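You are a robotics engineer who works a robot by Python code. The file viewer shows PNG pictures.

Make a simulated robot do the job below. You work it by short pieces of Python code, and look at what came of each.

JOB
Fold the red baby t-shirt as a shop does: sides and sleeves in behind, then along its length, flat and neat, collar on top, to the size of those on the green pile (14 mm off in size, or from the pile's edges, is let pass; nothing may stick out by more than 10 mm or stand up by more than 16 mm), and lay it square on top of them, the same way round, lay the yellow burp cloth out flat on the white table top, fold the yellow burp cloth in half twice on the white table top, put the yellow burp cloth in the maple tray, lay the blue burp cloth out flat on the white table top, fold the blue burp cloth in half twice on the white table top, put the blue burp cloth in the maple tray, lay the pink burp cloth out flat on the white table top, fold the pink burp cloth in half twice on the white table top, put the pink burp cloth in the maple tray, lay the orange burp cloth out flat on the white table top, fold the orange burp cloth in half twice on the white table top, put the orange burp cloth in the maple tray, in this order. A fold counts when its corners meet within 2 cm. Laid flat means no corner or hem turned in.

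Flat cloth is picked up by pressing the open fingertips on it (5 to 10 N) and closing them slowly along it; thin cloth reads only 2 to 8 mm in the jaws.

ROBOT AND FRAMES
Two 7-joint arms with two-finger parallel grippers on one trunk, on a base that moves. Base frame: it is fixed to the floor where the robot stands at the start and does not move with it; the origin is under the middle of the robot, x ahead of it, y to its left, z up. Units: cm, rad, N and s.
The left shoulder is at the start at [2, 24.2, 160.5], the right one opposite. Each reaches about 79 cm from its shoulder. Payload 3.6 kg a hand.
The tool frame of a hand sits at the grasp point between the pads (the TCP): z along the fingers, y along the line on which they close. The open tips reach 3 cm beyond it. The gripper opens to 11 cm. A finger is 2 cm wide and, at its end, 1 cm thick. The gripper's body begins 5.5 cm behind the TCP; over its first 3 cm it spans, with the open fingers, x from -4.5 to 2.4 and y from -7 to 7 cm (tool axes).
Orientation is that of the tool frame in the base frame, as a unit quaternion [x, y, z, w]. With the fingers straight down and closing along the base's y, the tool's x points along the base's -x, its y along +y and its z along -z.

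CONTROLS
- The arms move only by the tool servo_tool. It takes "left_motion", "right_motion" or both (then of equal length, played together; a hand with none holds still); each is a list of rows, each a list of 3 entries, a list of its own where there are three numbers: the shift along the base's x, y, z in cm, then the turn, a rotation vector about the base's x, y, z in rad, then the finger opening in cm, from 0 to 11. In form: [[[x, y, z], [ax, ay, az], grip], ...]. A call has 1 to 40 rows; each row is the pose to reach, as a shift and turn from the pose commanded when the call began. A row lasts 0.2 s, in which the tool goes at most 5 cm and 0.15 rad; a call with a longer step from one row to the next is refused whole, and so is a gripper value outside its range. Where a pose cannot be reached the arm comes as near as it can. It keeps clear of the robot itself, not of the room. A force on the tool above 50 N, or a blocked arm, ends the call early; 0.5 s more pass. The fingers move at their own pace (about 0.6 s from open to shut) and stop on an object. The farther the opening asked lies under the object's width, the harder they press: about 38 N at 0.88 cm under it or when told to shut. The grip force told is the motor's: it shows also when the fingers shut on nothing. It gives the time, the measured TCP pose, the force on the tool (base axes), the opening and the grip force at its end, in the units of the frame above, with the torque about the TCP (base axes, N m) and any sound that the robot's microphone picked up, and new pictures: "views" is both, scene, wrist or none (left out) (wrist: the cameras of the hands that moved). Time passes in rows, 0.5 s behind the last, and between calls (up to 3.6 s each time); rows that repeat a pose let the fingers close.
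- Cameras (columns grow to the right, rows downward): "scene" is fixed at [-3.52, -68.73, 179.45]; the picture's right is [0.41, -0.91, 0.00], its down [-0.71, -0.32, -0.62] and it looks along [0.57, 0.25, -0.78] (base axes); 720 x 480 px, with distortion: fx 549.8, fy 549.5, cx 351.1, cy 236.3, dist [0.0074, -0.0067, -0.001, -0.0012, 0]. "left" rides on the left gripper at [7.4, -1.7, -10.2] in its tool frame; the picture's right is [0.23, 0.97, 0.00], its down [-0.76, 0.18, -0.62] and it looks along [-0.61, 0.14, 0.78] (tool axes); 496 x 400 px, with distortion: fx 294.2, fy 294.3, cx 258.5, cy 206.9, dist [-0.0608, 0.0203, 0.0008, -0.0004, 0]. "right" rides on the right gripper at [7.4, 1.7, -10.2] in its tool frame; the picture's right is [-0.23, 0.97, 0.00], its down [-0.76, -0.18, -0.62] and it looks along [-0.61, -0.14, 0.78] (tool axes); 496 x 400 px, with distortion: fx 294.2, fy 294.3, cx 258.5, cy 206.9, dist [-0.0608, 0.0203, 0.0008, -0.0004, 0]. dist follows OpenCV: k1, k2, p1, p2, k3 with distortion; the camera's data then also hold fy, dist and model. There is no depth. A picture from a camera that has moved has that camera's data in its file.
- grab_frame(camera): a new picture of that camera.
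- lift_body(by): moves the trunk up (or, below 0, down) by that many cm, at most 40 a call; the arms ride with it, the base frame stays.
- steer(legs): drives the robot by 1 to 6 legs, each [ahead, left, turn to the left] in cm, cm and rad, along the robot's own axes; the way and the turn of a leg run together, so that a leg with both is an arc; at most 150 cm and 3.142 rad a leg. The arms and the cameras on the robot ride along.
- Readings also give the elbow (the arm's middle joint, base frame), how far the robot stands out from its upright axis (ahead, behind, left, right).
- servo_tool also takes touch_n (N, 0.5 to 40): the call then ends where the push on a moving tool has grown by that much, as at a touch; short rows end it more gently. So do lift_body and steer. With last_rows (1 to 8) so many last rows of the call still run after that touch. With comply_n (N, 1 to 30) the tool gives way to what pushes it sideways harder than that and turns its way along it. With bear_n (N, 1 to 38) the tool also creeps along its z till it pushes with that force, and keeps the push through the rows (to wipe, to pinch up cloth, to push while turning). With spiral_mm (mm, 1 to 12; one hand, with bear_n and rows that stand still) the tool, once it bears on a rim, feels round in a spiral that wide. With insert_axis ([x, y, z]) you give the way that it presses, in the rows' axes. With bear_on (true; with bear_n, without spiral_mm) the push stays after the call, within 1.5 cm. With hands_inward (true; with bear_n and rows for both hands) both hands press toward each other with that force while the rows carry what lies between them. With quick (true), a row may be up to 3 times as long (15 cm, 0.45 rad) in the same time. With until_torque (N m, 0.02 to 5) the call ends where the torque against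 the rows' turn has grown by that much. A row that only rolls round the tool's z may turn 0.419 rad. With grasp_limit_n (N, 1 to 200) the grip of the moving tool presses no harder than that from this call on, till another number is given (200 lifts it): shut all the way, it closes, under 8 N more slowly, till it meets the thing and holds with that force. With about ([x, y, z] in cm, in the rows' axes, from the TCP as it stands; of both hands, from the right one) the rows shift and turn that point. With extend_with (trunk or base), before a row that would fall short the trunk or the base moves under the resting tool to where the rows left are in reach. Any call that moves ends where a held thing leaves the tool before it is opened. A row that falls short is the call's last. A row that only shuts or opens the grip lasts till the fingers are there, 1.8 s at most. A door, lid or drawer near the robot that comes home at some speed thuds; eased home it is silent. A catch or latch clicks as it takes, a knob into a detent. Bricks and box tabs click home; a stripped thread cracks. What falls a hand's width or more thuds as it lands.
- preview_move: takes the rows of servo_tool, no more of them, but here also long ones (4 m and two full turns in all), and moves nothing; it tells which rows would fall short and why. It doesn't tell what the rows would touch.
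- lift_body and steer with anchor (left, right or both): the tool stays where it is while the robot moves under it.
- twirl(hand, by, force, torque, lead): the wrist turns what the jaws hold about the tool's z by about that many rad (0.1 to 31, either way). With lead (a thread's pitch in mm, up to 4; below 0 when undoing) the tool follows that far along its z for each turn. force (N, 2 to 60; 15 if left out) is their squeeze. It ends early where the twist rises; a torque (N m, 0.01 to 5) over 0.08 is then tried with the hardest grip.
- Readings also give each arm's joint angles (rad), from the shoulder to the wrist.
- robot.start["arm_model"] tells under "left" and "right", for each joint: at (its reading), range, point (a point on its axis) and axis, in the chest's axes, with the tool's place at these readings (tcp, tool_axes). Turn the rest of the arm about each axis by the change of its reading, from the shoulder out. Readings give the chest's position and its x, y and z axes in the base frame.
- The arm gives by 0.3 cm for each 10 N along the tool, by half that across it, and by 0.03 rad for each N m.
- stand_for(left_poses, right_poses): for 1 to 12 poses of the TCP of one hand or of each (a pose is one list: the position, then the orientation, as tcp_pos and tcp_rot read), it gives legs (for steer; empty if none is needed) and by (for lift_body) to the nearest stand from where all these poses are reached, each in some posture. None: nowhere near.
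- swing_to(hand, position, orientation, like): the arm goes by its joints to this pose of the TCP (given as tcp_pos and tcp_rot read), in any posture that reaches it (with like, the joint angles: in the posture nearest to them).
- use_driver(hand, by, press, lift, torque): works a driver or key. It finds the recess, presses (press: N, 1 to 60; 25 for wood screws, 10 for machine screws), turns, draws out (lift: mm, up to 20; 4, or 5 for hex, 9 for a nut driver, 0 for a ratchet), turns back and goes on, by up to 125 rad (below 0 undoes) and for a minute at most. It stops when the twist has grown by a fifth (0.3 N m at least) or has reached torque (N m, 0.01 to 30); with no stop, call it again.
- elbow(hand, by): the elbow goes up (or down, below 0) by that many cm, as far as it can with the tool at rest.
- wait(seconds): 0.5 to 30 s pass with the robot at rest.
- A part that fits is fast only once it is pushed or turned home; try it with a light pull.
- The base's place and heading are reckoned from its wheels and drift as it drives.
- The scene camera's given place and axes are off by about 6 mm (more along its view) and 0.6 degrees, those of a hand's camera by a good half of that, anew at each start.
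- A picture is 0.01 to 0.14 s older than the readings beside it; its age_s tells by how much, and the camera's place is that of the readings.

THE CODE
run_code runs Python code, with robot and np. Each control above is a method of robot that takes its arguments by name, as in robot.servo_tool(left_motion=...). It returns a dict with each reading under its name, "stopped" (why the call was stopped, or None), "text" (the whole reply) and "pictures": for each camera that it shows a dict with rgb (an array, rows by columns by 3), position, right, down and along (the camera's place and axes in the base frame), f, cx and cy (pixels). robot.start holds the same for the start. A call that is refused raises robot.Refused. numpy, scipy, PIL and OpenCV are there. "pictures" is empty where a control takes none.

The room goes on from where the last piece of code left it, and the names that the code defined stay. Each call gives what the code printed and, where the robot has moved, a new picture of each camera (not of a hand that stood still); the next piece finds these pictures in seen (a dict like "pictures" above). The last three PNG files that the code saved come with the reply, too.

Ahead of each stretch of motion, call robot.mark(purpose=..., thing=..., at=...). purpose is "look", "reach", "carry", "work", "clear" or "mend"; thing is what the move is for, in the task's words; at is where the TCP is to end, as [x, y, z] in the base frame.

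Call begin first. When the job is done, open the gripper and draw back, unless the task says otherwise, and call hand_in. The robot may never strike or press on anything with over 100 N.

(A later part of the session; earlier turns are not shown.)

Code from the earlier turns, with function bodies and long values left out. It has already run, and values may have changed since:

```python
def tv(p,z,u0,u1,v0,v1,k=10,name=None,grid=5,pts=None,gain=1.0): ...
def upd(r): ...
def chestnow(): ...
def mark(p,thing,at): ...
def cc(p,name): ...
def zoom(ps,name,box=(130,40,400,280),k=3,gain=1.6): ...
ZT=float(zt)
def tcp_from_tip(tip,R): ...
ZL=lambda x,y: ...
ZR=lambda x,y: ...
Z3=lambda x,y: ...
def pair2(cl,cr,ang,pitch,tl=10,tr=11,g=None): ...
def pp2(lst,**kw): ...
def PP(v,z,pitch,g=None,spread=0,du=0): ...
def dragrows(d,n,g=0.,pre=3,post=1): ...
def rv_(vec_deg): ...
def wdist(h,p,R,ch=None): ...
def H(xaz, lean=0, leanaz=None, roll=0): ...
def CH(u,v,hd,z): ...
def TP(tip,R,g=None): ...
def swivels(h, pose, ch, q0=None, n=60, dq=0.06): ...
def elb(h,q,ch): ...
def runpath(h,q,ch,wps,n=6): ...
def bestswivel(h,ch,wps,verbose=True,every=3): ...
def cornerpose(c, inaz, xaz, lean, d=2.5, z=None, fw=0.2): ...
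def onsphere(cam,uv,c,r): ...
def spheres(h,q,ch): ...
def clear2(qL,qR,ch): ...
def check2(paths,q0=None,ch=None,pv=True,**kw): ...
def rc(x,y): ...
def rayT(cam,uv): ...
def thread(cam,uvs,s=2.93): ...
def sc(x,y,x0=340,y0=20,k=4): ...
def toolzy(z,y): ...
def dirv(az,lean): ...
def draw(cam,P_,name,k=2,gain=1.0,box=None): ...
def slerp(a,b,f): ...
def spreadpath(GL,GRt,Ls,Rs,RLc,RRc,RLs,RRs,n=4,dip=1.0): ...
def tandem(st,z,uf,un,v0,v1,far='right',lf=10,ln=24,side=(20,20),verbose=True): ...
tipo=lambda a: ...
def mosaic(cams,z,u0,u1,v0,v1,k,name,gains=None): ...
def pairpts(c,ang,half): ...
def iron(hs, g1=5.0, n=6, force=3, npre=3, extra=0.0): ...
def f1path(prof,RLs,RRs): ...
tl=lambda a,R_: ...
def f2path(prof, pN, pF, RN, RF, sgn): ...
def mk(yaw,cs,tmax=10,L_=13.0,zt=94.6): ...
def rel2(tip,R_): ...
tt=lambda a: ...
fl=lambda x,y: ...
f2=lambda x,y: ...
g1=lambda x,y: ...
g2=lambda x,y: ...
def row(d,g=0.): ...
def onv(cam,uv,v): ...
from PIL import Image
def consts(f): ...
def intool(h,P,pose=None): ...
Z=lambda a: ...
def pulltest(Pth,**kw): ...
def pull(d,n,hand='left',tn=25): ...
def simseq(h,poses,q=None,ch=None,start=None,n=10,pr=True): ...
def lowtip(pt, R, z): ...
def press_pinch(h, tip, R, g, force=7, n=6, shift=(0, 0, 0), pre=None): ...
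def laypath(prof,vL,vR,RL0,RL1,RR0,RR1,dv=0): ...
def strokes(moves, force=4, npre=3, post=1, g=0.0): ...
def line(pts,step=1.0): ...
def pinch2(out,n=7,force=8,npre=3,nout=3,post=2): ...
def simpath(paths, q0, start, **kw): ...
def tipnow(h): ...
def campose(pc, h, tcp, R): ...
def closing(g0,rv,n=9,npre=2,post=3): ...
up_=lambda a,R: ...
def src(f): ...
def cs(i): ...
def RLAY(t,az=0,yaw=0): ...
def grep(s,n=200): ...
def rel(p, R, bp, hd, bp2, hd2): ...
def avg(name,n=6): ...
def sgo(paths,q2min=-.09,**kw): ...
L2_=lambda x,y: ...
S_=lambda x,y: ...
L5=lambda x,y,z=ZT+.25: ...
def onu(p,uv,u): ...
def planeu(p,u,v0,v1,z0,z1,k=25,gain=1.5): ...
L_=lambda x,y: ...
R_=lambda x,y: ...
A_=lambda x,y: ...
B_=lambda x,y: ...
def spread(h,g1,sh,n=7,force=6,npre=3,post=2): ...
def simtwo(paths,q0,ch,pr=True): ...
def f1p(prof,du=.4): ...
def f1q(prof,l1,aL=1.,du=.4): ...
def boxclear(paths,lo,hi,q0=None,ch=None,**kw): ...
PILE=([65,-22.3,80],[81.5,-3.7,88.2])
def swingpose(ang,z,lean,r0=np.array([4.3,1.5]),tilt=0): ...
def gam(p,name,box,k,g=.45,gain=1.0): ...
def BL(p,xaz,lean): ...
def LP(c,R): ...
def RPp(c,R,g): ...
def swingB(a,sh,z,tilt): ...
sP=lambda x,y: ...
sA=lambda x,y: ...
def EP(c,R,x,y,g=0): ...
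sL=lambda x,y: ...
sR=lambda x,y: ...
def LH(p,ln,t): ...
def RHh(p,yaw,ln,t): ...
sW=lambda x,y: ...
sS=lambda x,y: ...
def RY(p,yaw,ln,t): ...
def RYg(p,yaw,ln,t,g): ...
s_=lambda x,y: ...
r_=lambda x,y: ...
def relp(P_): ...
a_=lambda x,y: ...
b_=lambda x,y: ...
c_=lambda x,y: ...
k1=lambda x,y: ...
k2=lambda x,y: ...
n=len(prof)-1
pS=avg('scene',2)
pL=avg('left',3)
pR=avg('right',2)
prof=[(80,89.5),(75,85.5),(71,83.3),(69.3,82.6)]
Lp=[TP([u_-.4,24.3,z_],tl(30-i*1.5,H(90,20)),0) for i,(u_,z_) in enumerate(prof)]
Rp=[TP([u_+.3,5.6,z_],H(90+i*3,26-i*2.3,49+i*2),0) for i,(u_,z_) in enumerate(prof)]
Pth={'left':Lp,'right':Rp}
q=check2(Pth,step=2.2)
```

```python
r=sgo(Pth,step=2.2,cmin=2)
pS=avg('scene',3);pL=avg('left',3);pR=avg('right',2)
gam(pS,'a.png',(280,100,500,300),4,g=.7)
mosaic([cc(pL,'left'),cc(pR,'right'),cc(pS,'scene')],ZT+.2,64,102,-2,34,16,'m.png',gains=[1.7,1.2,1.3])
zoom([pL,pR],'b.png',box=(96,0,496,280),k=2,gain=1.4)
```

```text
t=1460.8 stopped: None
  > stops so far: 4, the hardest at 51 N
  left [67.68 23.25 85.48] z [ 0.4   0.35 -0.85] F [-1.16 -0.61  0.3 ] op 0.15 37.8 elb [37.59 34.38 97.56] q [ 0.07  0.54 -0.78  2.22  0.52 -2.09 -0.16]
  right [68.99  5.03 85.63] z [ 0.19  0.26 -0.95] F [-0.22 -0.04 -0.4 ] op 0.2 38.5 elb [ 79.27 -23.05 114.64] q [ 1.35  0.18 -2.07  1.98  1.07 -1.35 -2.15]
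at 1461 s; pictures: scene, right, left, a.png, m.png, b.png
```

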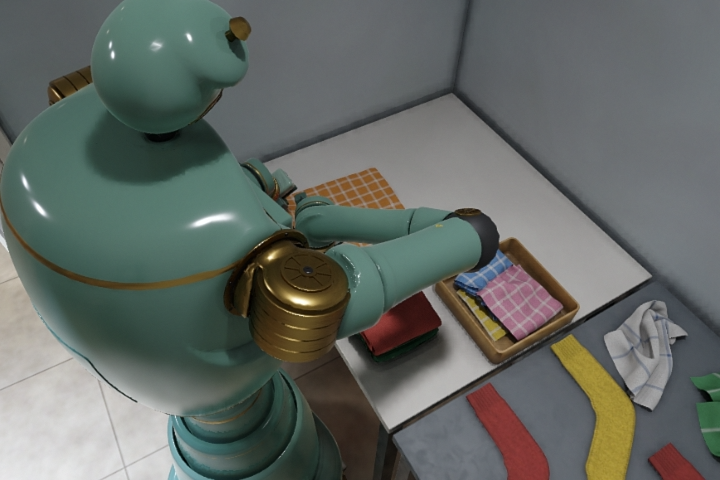

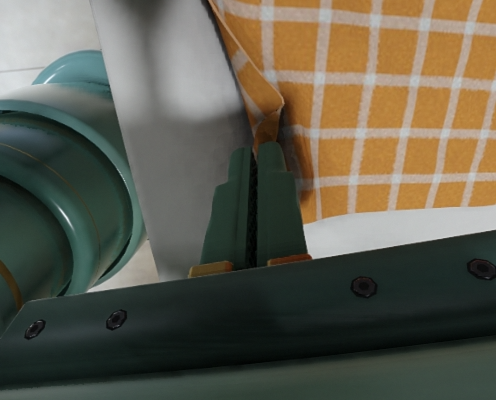

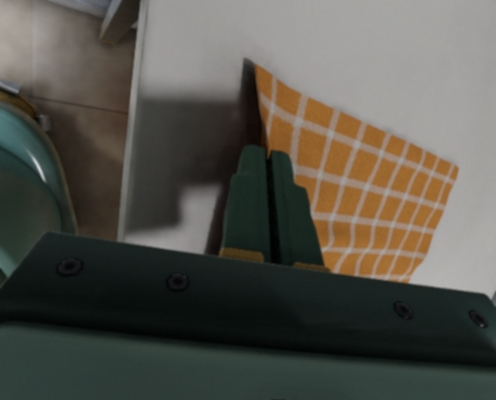

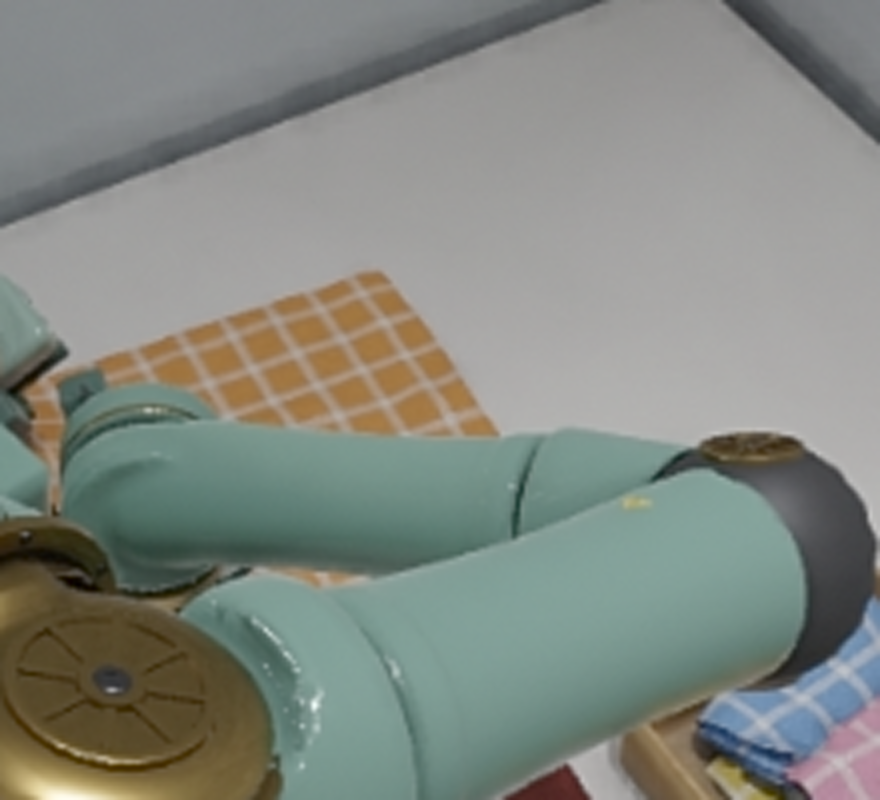

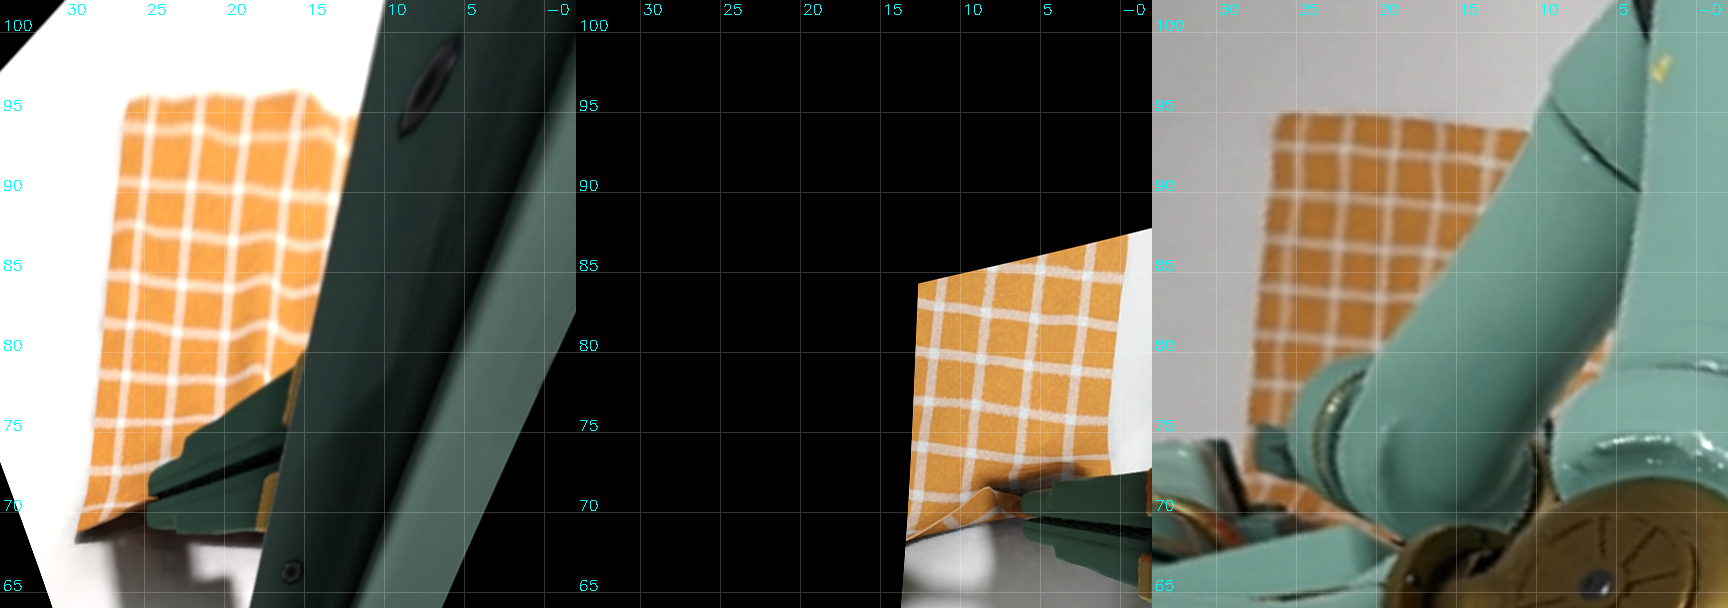

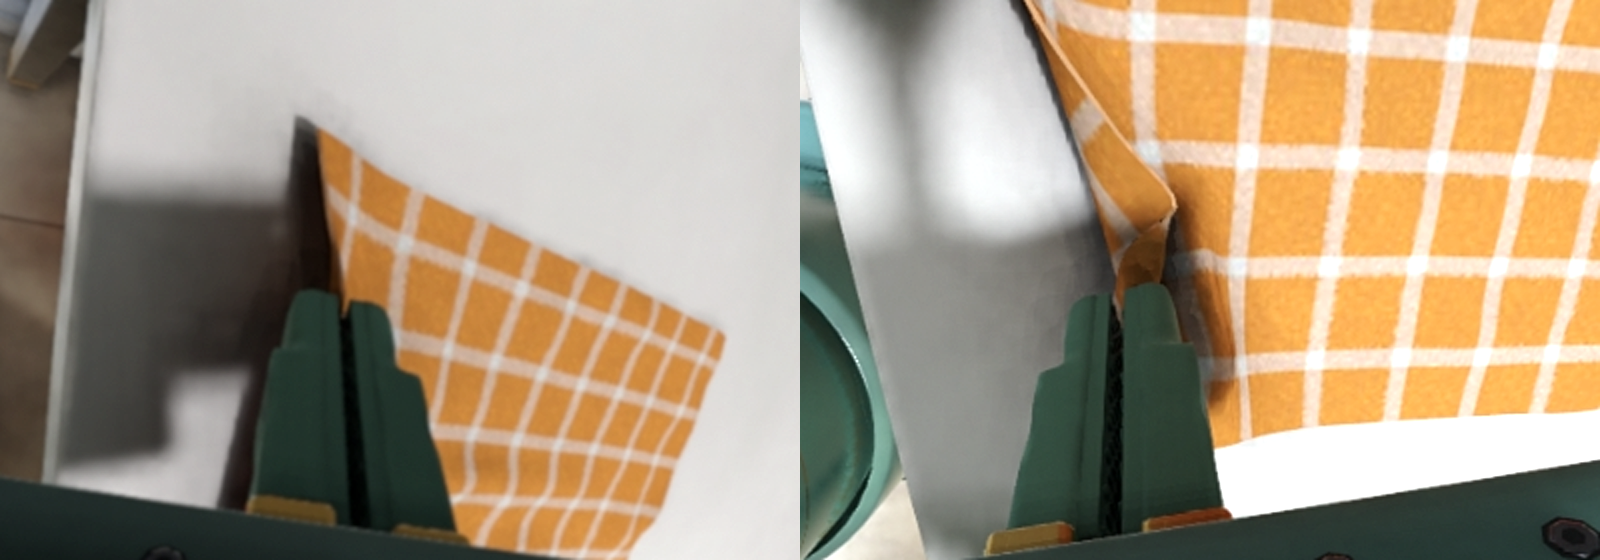

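```python
RLe=tl(24,H(90,20));RRe=H(99,17,55)
mark('clear','orange burp cloth',[65,14,88])
Pth={'left':[TP([68.3,24.3,81.5],RLe,0),TP([68.0,24.3,81.4],RLe,2),TP([66.6,24.3,81.7],RLe,2.4),TP([65,24.3,82.6],tl(21,H(90,20)),2.6),TP([65,24.3,86],tl(19,H(90,20)),3)],
     'right':[TP([68.9,5.5,81.4],RRe,0),TP([68.8,5.5,81.3],RRe,2.4),TP([67.0,5.3,81.3],RRe,2.6),TP([65,5.2,81.8],RRe,2.6),TP([64.5,5.2,86],RRe,3)]}
q=check2(Pth,step=1.2);print(boxclear(Pth,*PILE))
r=sgo(Pth,step=1.2,cmin=1.5)
pS=avg('scene',3);pL=avg('left',3);pR=avg('right',2)
mosaic([cc(pL,'left'),cc(pR,'right'),cc(pS,'scene')],ZT+.2,62,102,-4,34,15,'m.png',gains=[1.7,1.2,1.3])
zoom([pL,pR],'b.png',box=(96,0,496,280),k=2,gain=1.4)
```

```text
12 rows: right hand would fall short: row 10, 11, 12 (row 10: the arm would meet the robot's body; short by 1.2 cm and 0.0 rad; the last pose is in reach with the trunk moved by 5.0 cm; with extend_with the robot looks for a place from which the rows are in reach)
  left q_end [-0.03  0.46 -0.64  2.38  0.72 -2.41 -0.15] elb [35.4 32.2 96.7] | arm max v 41.4, elbow min z 96.7, q2min 0.46 q4min 2.20 q6 -2.41..-2.05 err 0.0
  right q_end [ 1.38  0.11 -2.05  2.14  1.19 -1.54 -1.95] elb [ 79.2 -20.8 115.5] | arm max v 12.7, elbow min z 112.9, q2min 0.11 q4min 1.95 q6 -1.54..-1.34 err 0.0
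  clearance 1.7 (11, 24) row 11
{'left': (19.3, 1, 12), 'right': (2.2, 2, 15)}
  left q_end [-0.03  0.46 -0.64  2.38  0.72 -2.41 -0.15] elb [35.4 32.2 96.7] | arm max v 41.4, elbow min z 96.7, q2min 0.46 q4min 2.20 q6 -2.41..-2.05 err 0.0
  right q_end [ 1.38  0.11 -2.05  2.14  1.19 -1.54 -1.95] elb [ 79.2 -20.8 115.5] | arm max v 12.7, elbow min z 112.9, q2min 0.11 q4min 1.95 q6 -1.54..-1.34 err 0.0
  clearance 1.7 (11, 24) row 11
Traceback (most recent call last):
  File "code713", line 6, in <module>
    r=sgo(Pth,step=1.2,cmin=1.5)
  File "code463", line 8, in sgo
    return _sgo(paths,**kw)
  File "code304", line 22, in sgo
    check2(paths,pv=False,**pk);raise RuntimeError('not moved: '+'; '.join(bad))
                                ^^^^^^^^^^^^^^^^^^^^^^^^^^^^^^^^^^^^^^^^^^^^^^^^
RuntimeError: not moved: right hand would fall short: row 10, 11, 12 (row 10: the arm would meet the robot's body; short by 1.2 cm and 0.0 rad; the last pose is in reach with the trunk moved by 5.0 cm; with extend_with the robot looks for a place from which the rows are in reach)
at 1461 s; pictures: scene
```

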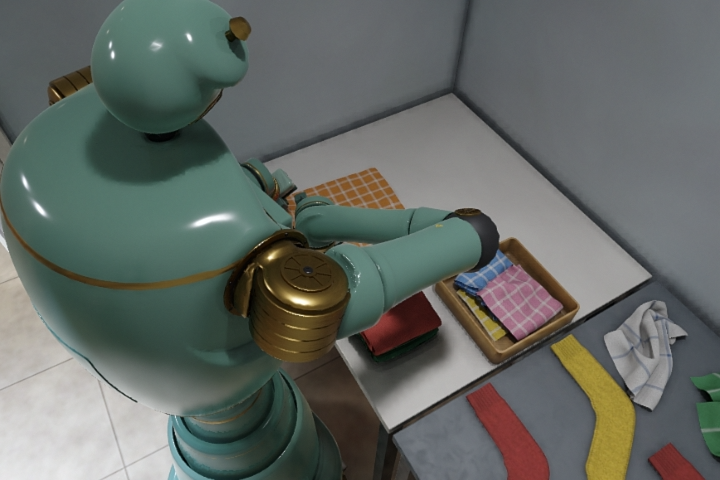

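```python
Pth={'left':[TP([68.3,24.3,81.5],RLe,0),TP([68.0,24.3,81.4],RLe,2),TP([66.6,24.3,81.7],tl(21,H(90,20)),2.4),TP([65.5,24.3,82.6],tl(17,H(90,19)),2.6),TP([67,24.8,87],tl(16,H(90,17)),3)],
     'right':[TP([68.9,5.5,81.4],RRe,0),TP([68.8,5.5,81.3],RRe,2.4),TP([67.0,5.3,81.3],H(97,15,66),2.6),TP([65.2,5.2,81.8],H(94,14,82),2.6),TP([66.5,4.6,87],H(90,15,85),3)]}
q=check2(Pth,step=1.2);print(boxclear(Pth,*PILE))
r=sgo(Pth,step=1.2,cmin=1.5)
pS=avg('scene',3);pL=avg('left',3);pR=avg('right',2)
mosaic([cc(pL,'left'),cc(pR,'right'),cc(pS,'scene')],ZT+.2,62,102,-4,34,15,'m.png',gains=[1.7,1.2,1.3])
zoom([pL,pR],'b.png',box=(96,0,496,280),k=2,gain=1.4)
```

```text
12 rows: every row is in reach
  left q_end [ 0.02  0.38 -0.53  2.35  0.92 -2.53 -0.18] elb [37.6 30.8 95.9] | arm max v 41.1, elbow min z 95.9, q2min 0.38 q4min 2.19 q6 -2.53..-2.05 err 0.0
  right q_end [ 1.42  0.24 -1.98  2.11  1.29 -1.32 -2.07] elb [ 80.1 -24.8 116.9] | arm max v 12.7, elbow min z 113.3, q2min 0.16 q4min 1.95 q6 -1.35..-1.30 err 0.0
  clearance 2.7 (12, 24) row 1
{'left': (19.3, 1, 12), 'right': (2.3, 1, 15)}
t=1463.7 stopped: None
  > stops so far: 4, the hardest at 51 N
  left [66.27 23.9  89.44] z [ 0.27  0.29 -0.92] F [-0.16 -0.62 -0.4 ] op 2.95 0.1 elb [37.33 31.29 96.19] q [ 0.02  0.4  -0.54  2.35  0.89 -2.49 -0.19]
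  right [66.53  3.86 89.7 ] z [ 0.02  0.26 -0.97] F [-0.06  0.58  0.9 ] op 2.98 0.1 elb [ 80.01 -24.77 116.81] q [ 1.42  0.24 -1.99  2.11  1.28 -1.31 -2.08]
at 1464 s; pictures: scene, right, left, m.png, b.png
```

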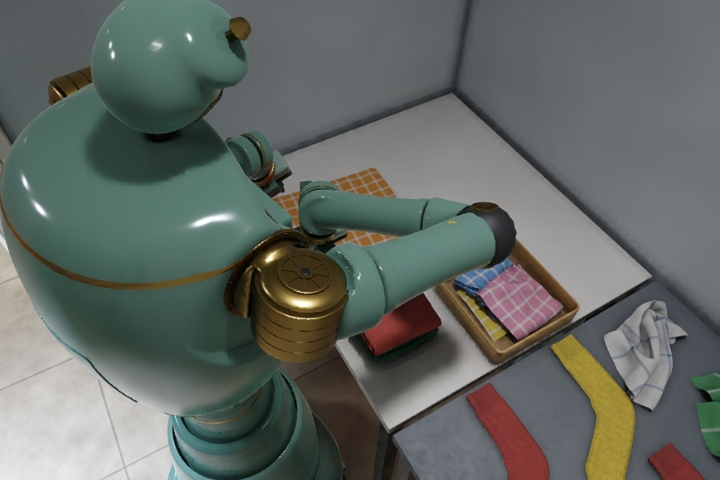

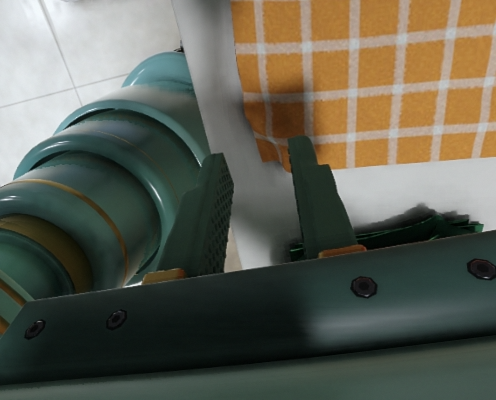

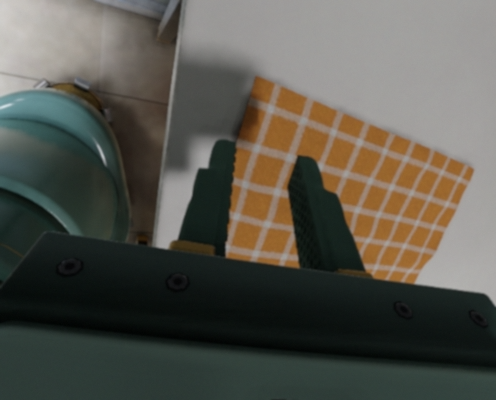

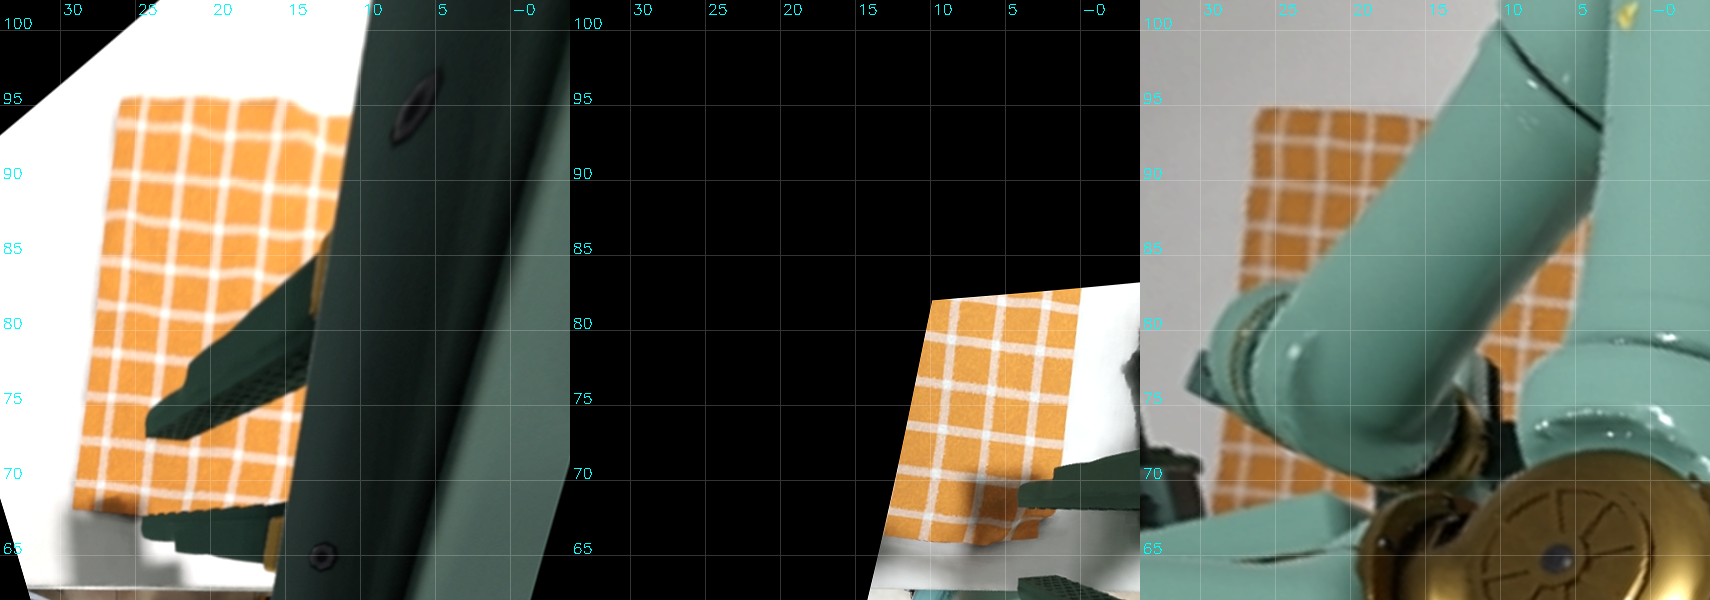

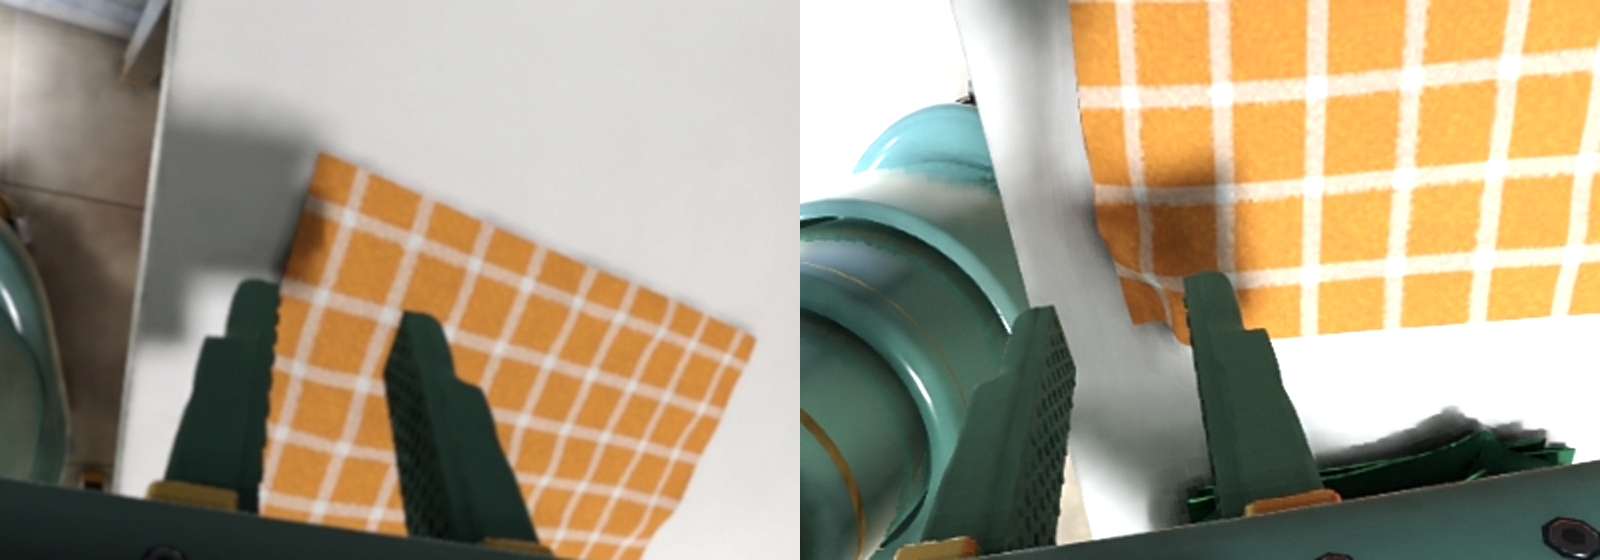

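```python
F1=avg('right',6)
gam(F1,'a.png',(225,100,335,200),9,g=.6)
tv(F1,ZT+.2,62,74,-2,10,60,'b.png',grid=1,gain=1.3)
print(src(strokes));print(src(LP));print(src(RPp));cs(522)
```

```text
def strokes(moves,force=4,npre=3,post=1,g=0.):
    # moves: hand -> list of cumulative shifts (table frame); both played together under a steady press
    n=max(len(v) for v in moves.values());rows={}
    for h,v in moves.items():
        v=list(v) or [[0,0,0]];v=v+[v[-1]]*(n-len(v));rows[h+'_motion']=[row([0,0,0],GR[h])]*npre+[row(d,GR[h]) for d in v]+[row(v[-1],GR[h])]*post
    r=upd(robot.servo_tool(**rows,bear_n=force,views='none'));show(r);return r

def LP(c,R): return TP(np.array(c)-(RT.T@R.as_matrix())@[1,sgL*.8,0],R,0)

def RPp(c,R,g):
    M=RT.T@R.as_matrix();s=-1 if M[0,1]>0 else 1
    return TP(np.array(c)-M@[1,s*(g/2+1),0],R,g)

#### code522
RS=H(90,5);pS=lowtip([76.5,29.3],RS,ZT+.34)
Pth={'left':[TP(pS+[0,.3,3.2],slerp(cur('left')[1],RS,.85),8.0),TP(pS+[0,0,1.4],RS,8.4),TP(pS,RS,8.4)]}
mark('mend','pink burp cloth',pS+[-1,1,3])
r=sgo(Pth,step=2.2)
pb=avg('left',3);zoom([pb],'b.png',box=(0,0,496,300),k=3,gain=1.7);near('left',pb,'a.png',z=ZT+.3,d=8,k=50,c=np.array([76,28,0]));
at 1464 s; pictures: a.png, b.png
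```

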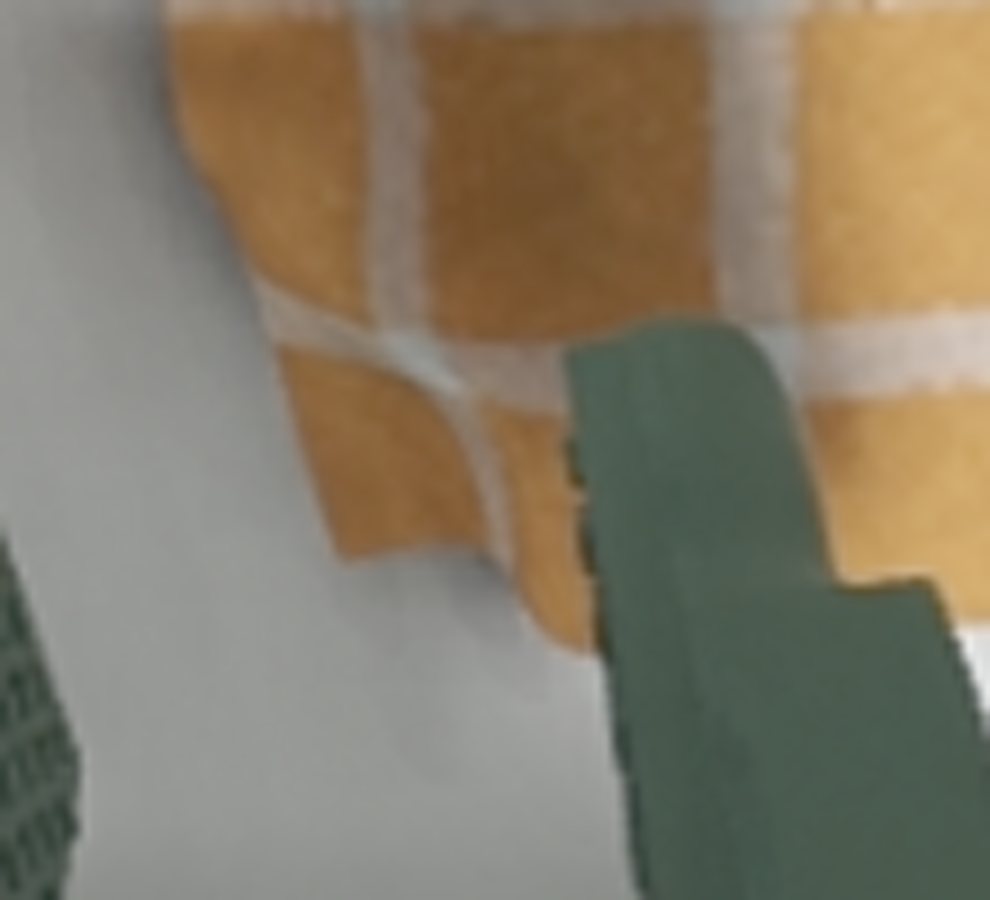

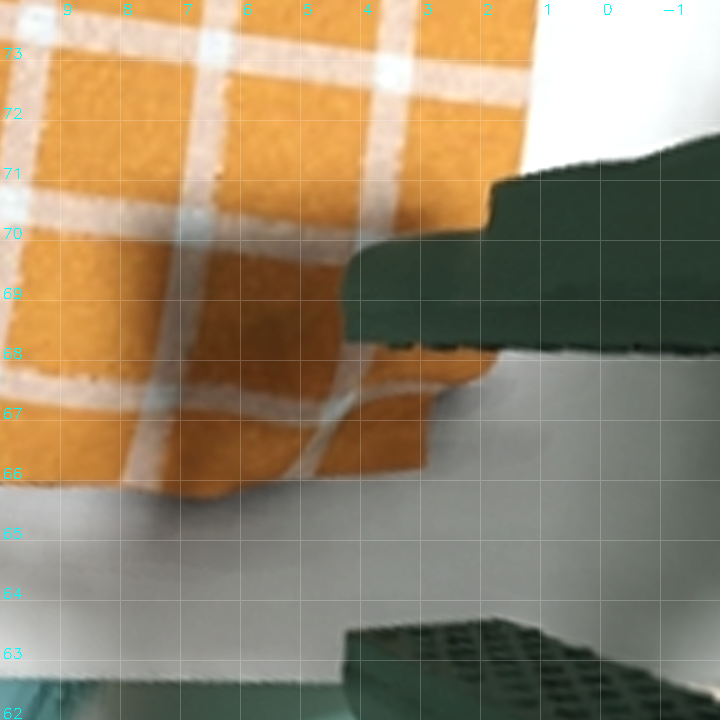

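```python
RS=H(-45,0);pS_=np.array([68.5,5.2,ZT+.3])
Pth={'right':[TP([68,4.6,88],H(40,10,60),3.5),TP([68.6,5,86],H(-10,4,30),4),TP(pS_+[0,0,2],RS,4),TP(pS_,RS,4)],
     'left':[TP([72,25.5,88],tl(14,H(90,17)),3),TP([77,26,88],tl(10,H(90,16)),3.2),TP([80,26,87.5],tl(8,H(90,16)),3.2),TP([81,26,87],tl(8,H(90,16)),3.2)]}
q=check2(Pth,step=3,astep=.15);print(boxclear(Pth,*PILE))
mark('work','orange burp cloth',pS_+[0,0,3])
r=sgo(Pth,step=3,astep=.15,cmin=1.5)
pS=avg('scene',3);pL=avg('left',3);pR=avg('right',2)
mosaic([cc(pL,'left'),cc(pS,'scene')],ZT+.2,62,102,-4,34,20,'m.png',gains=[1.7,1.3])
gam(pR,'a.png',(130,60,400,260),4,g=.7)
```

```text
19 rows: every row is in reach
  left q_end [ 0.48  0.17 -0.47  1.77  1.06 -2.57 -0.32] elb [52.1 27.6 97.8] | arm max v 37.0, elbow min z 95.3, q2min 0.15 q4min 1.77 q6 -2.70..-2.50 err 0.0
  right q_end [ 1.27  0.08 -1.96  1.72  1.53 -1.48  0.09] elb [ 77.8 -20.2 112.6] | arm max v 13.0, elbow min z 112.6, q2min 0.08 q4min 1.72 q6 -1.56..-1.32 err 0.0
  clearance 5.2 (11, 24) row 0
{'right': (3.3, 20, 20), 'left': (21.9, 0, 15)}
t=1468.1 stopped: None
  > stops so far: 4, the hardest at 51 N
  left [80.43 25.01 89.85] z [ 0.13  0.27 -0.95] F [ 0.74 -0.33  0.3 ] op 3.15 0.0 elb [51.77 27.35 97.71] q [ 0.47  0.16 -0.45  1.78  1.07 -2.6  -0.32]
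  right [68.47  4.97 83.26] z [-0. -0. -1.] F [-0.08 -0.56  0.4 ] op 4.0 0.0 elb [ 77.81 -20.35 112.74] q [ 1.27  0.09 -1.96  1.73  1.53 -1.49  0.1 ]
at 1468 s; pictures: scene, right, left, m.png, a.png
```

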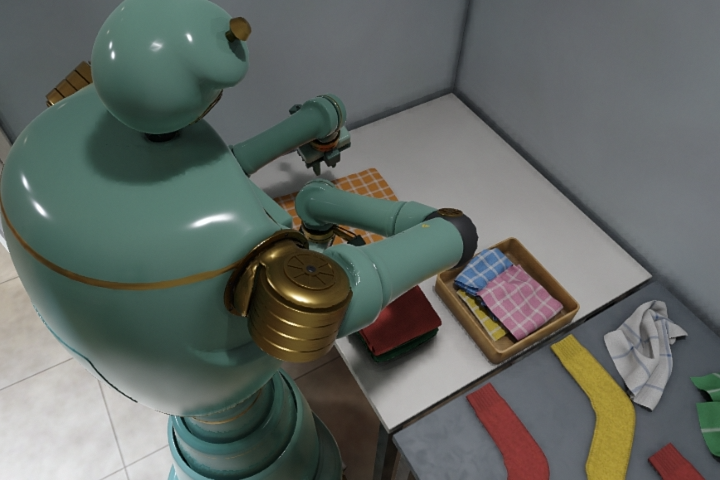

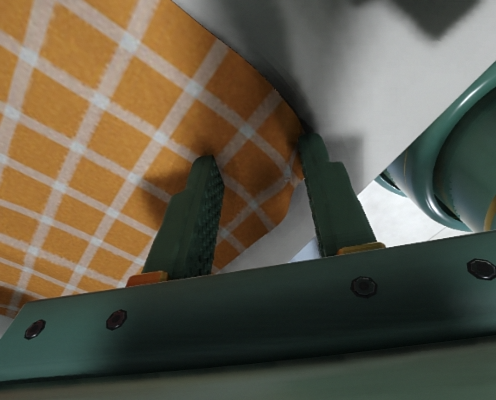

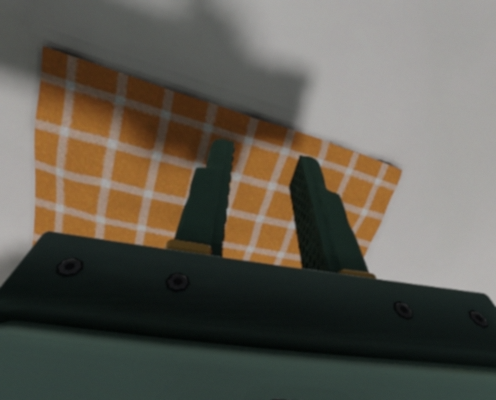

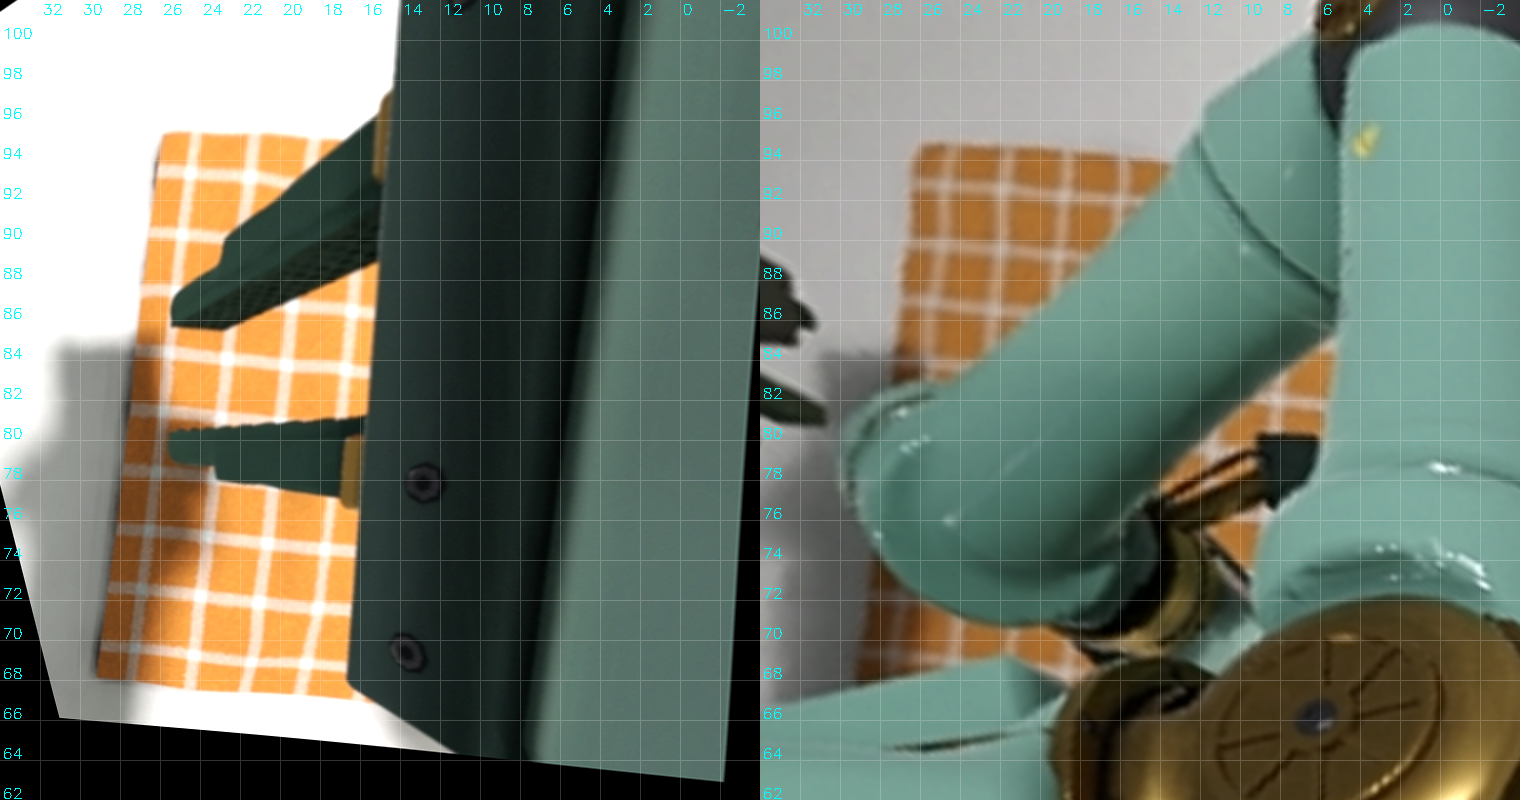

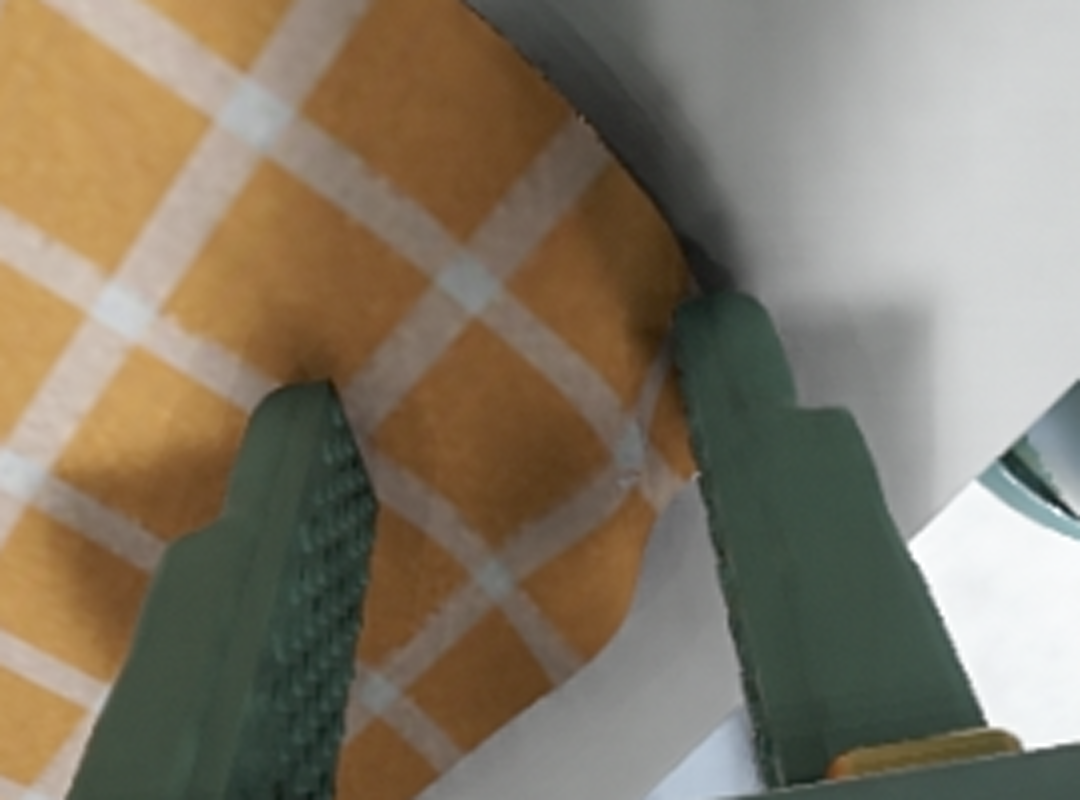

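```python
r=spread('right',5.5,[-.53,-.53,0],force=6.5)
t=tipnow('right')
mark('reach','orange burp cloth',[79,2,87])
r=sgo({'right':[TP(t+[0,0,2.5],RS,5.5),TP([70,4,87],H(-55,3,-55),4.5)]},step=2.5,astep=.15,quiet=True)
F2=avg('right',3)
Pth={'right':[TP([76,3,90],H(-80,8),3.4),TP([80,2,90],H(-95,10),3.2)]}
print(boxclear(Pth,*PILE))
r=sgo(Pth,step=3,astep=.15)
F3=avg('right',4);pS=avg('scene',3)
mosaic([cc(F2,'right'),cc(F3,'right')],ZT+.2,62,102,-4,34,22,'m.png',gains=[1.3,1.3])
```

```text
t=1470.7 stopped: None
  > stops so far: 4, the hardest at 51 N
  left [80.46 25.03 89.8 ] z [ 0.13  0.27 -0.95] F [ 0.18 -0.24 -0.7 ] op 3.15 0.0 elb [51.77 27.35 97.71] q [ 0.47  0.17 -0.46  1.77  1.07 -2.59 -0.32]
  right [68.02  4.5  83.11] z [ 0. -0. -1.] F [1.47 1.21 6.3 ] op 5.53 0.1 elb [ 77.84 -20.58 112.4 ] q [ 1.27  0.1  -1.97  1.76  1.51 -1.49  0.12]
{'right': (4.5, 7, 23)}
t=1474.3 stopped: None
  > stops so far: 4, the hardest at 51 N
  left [80.47 25.03 89.8 ] z [ 0.13  0.27 -0.95] F [0.56 0.42 0.7 ] op 3.15 0.0 elb [51.77 27.35 97.71] q [ 0.47  0.17 -0.46  1.77  1.07 -2.59 -0.32]
  right [80.07  2.34 92.8 ] z [-0.01 -0.18 -0.98] F [-0.06 -0.42  0.2 ] op 3.24 0.1 elb [ 80.76 -21.31 122.31] q [ 1.59  0.14 -1.94  1.59  2.02 -1.64  0.7 ]
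at 1474 s; pictures: scene, right, m.png
```

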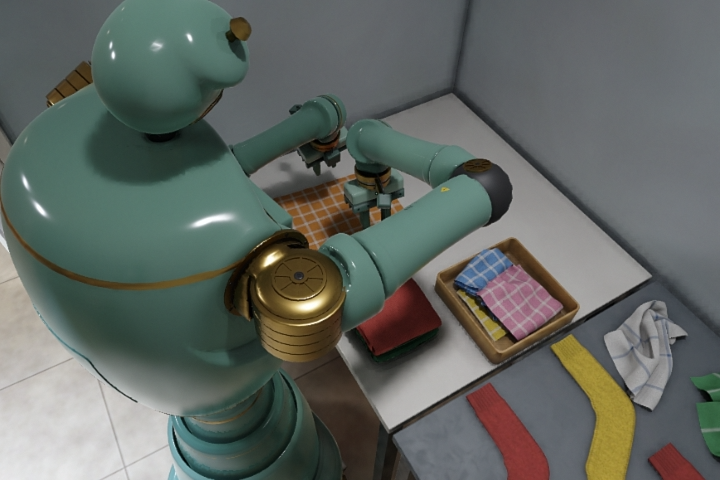

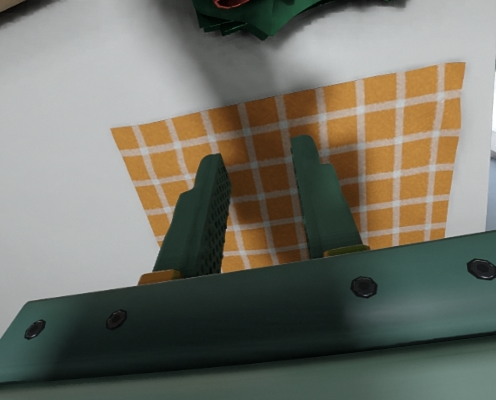

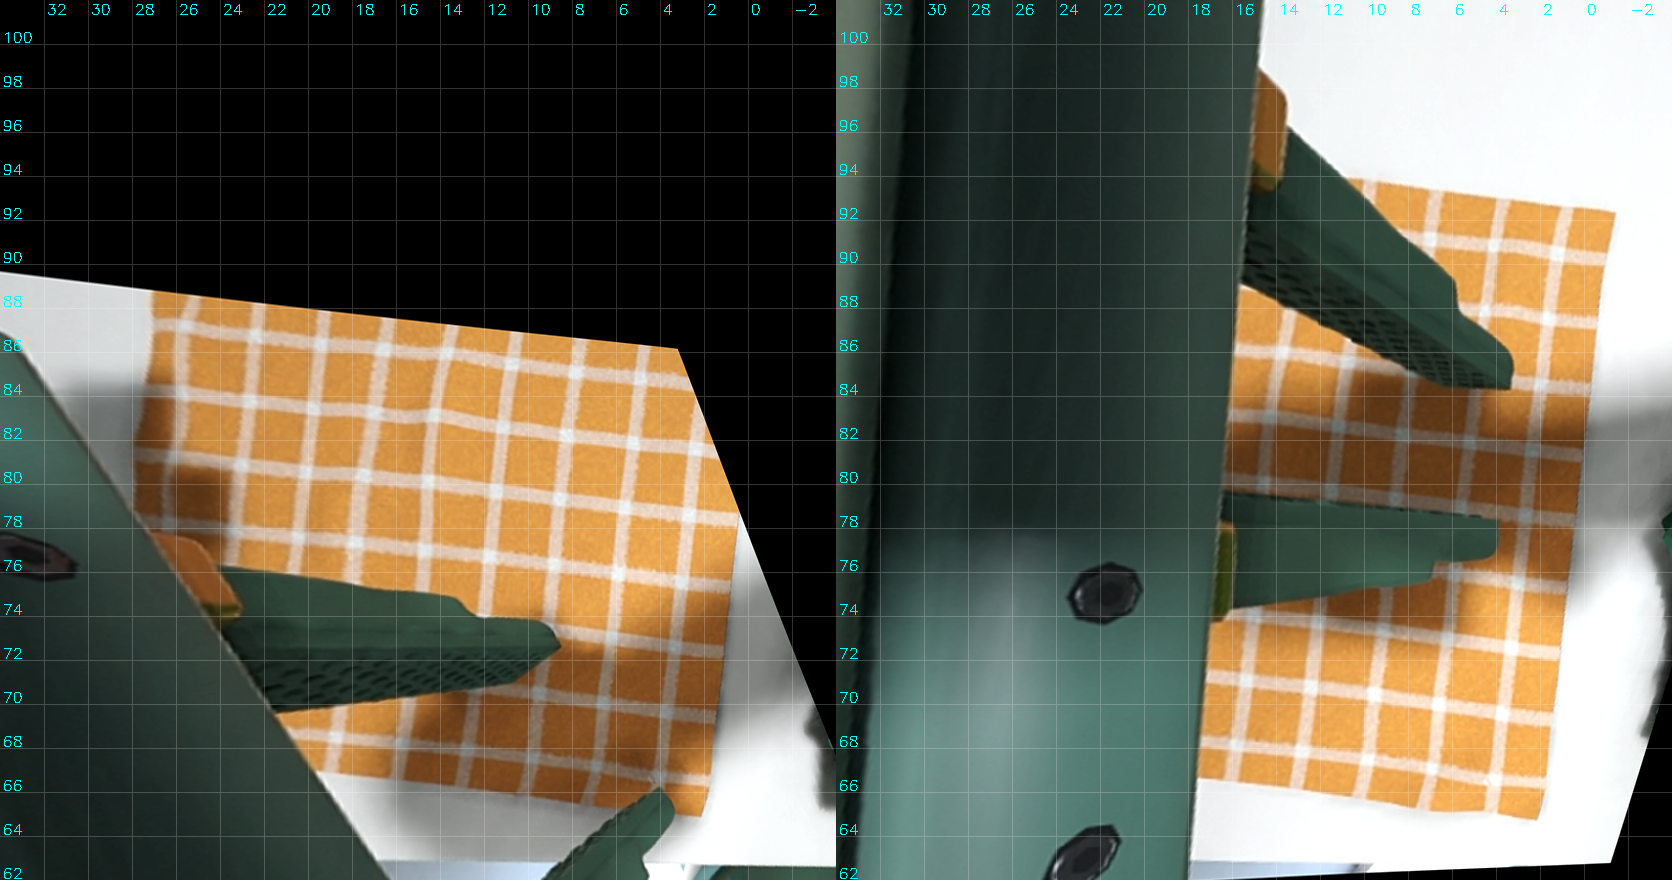

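```python
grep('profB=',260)
r=upd(robot.wait(seconds=1.0))
RL6=H(84,16);RR6=H(-96,10)
pL=np.array([81.25,26.2,ZT+.44]);pR=np.array([78.65,2.05,ZT+.32])
mark('reach','orange burp cloth',tcp_from_tip(pR,RR6))
Pth={'left':[TP(pL+[0,-.2,2.2],RL6,3.4)],'right':[TP(pR+[0,.2,2.2],RR6,3.4)]}
check2({h:Pth[h]+[TP({'left':pL,'right':pR}[h],Pth[h][0][1],3.4)] for h in Pth})
r=sgo(Pth,step=3,quiet=True)
L0,R0=avg('left',4),avg('right',3)
Image.fromarray(np.hstack([tv(cc(L0,'left'),ZT+.15,74,88,20,32,50,None,grid=1,gain=1.7,pts=[pL]),tv(cc(R0,'right'),ZT+.15,72,86,-3,9,50,None,grid=1,gain=1.3,pts=[pR])])).save('m.png')
```

```text
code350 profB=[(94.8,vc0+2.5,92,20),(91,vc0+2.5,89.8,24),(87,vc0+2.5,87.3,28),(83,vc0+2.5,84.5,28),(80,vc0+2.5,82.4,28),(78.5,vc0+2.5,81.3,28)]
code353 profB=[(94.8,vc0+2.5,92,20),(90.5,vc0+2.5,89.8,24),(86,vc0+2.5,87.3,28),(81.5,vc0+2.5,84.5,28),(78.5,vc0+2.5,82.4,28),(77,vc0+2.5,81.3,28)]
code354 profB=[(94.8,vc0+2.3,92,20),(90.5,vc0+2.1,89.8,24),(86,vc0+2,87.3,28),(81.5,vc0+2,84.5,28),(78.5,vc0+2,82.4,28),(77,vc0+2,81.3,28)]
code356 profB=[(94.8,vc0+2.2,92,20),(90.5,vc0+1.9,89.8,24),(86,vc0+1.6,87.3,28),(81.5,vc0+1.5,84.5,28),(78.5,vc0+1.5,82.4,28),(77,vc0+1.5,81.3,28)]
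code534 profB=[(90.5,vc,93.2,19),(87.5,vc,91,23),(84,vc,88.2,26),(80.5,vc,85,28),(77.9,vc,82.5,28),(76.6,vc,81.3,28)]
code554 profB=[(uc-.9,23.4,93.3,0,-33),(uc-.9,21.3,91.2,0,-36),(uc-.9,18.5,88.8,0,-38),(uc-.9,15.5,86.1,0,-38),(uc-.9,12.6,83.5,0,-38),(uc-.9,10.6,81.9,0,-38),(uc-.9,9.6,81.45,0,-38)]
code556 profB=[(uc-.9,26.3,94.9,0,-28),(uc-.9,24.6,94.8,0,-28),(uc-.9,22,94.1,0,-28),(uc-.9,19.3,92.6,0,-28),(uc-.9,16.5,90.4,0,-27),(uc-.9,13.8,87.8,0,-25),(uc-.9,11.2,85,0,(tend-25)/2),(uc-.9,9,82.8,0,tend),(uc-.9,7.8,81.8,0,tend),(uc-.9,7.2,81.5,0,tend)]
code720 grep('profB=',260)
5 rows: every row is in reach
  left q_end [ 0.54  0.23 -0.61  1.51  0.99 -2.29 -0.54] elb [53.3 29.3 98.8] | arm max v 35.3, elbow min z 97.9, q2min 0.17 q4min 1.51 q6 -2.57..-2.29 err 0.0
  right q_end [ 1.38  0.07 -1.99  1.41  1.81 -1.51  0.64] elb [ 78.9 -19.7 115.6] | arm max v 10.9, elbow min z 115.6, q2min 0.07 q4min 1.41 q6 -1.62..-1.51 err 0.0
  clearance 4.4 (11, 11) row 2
at 1477 s; pictures: scene, right, left, m.png
```

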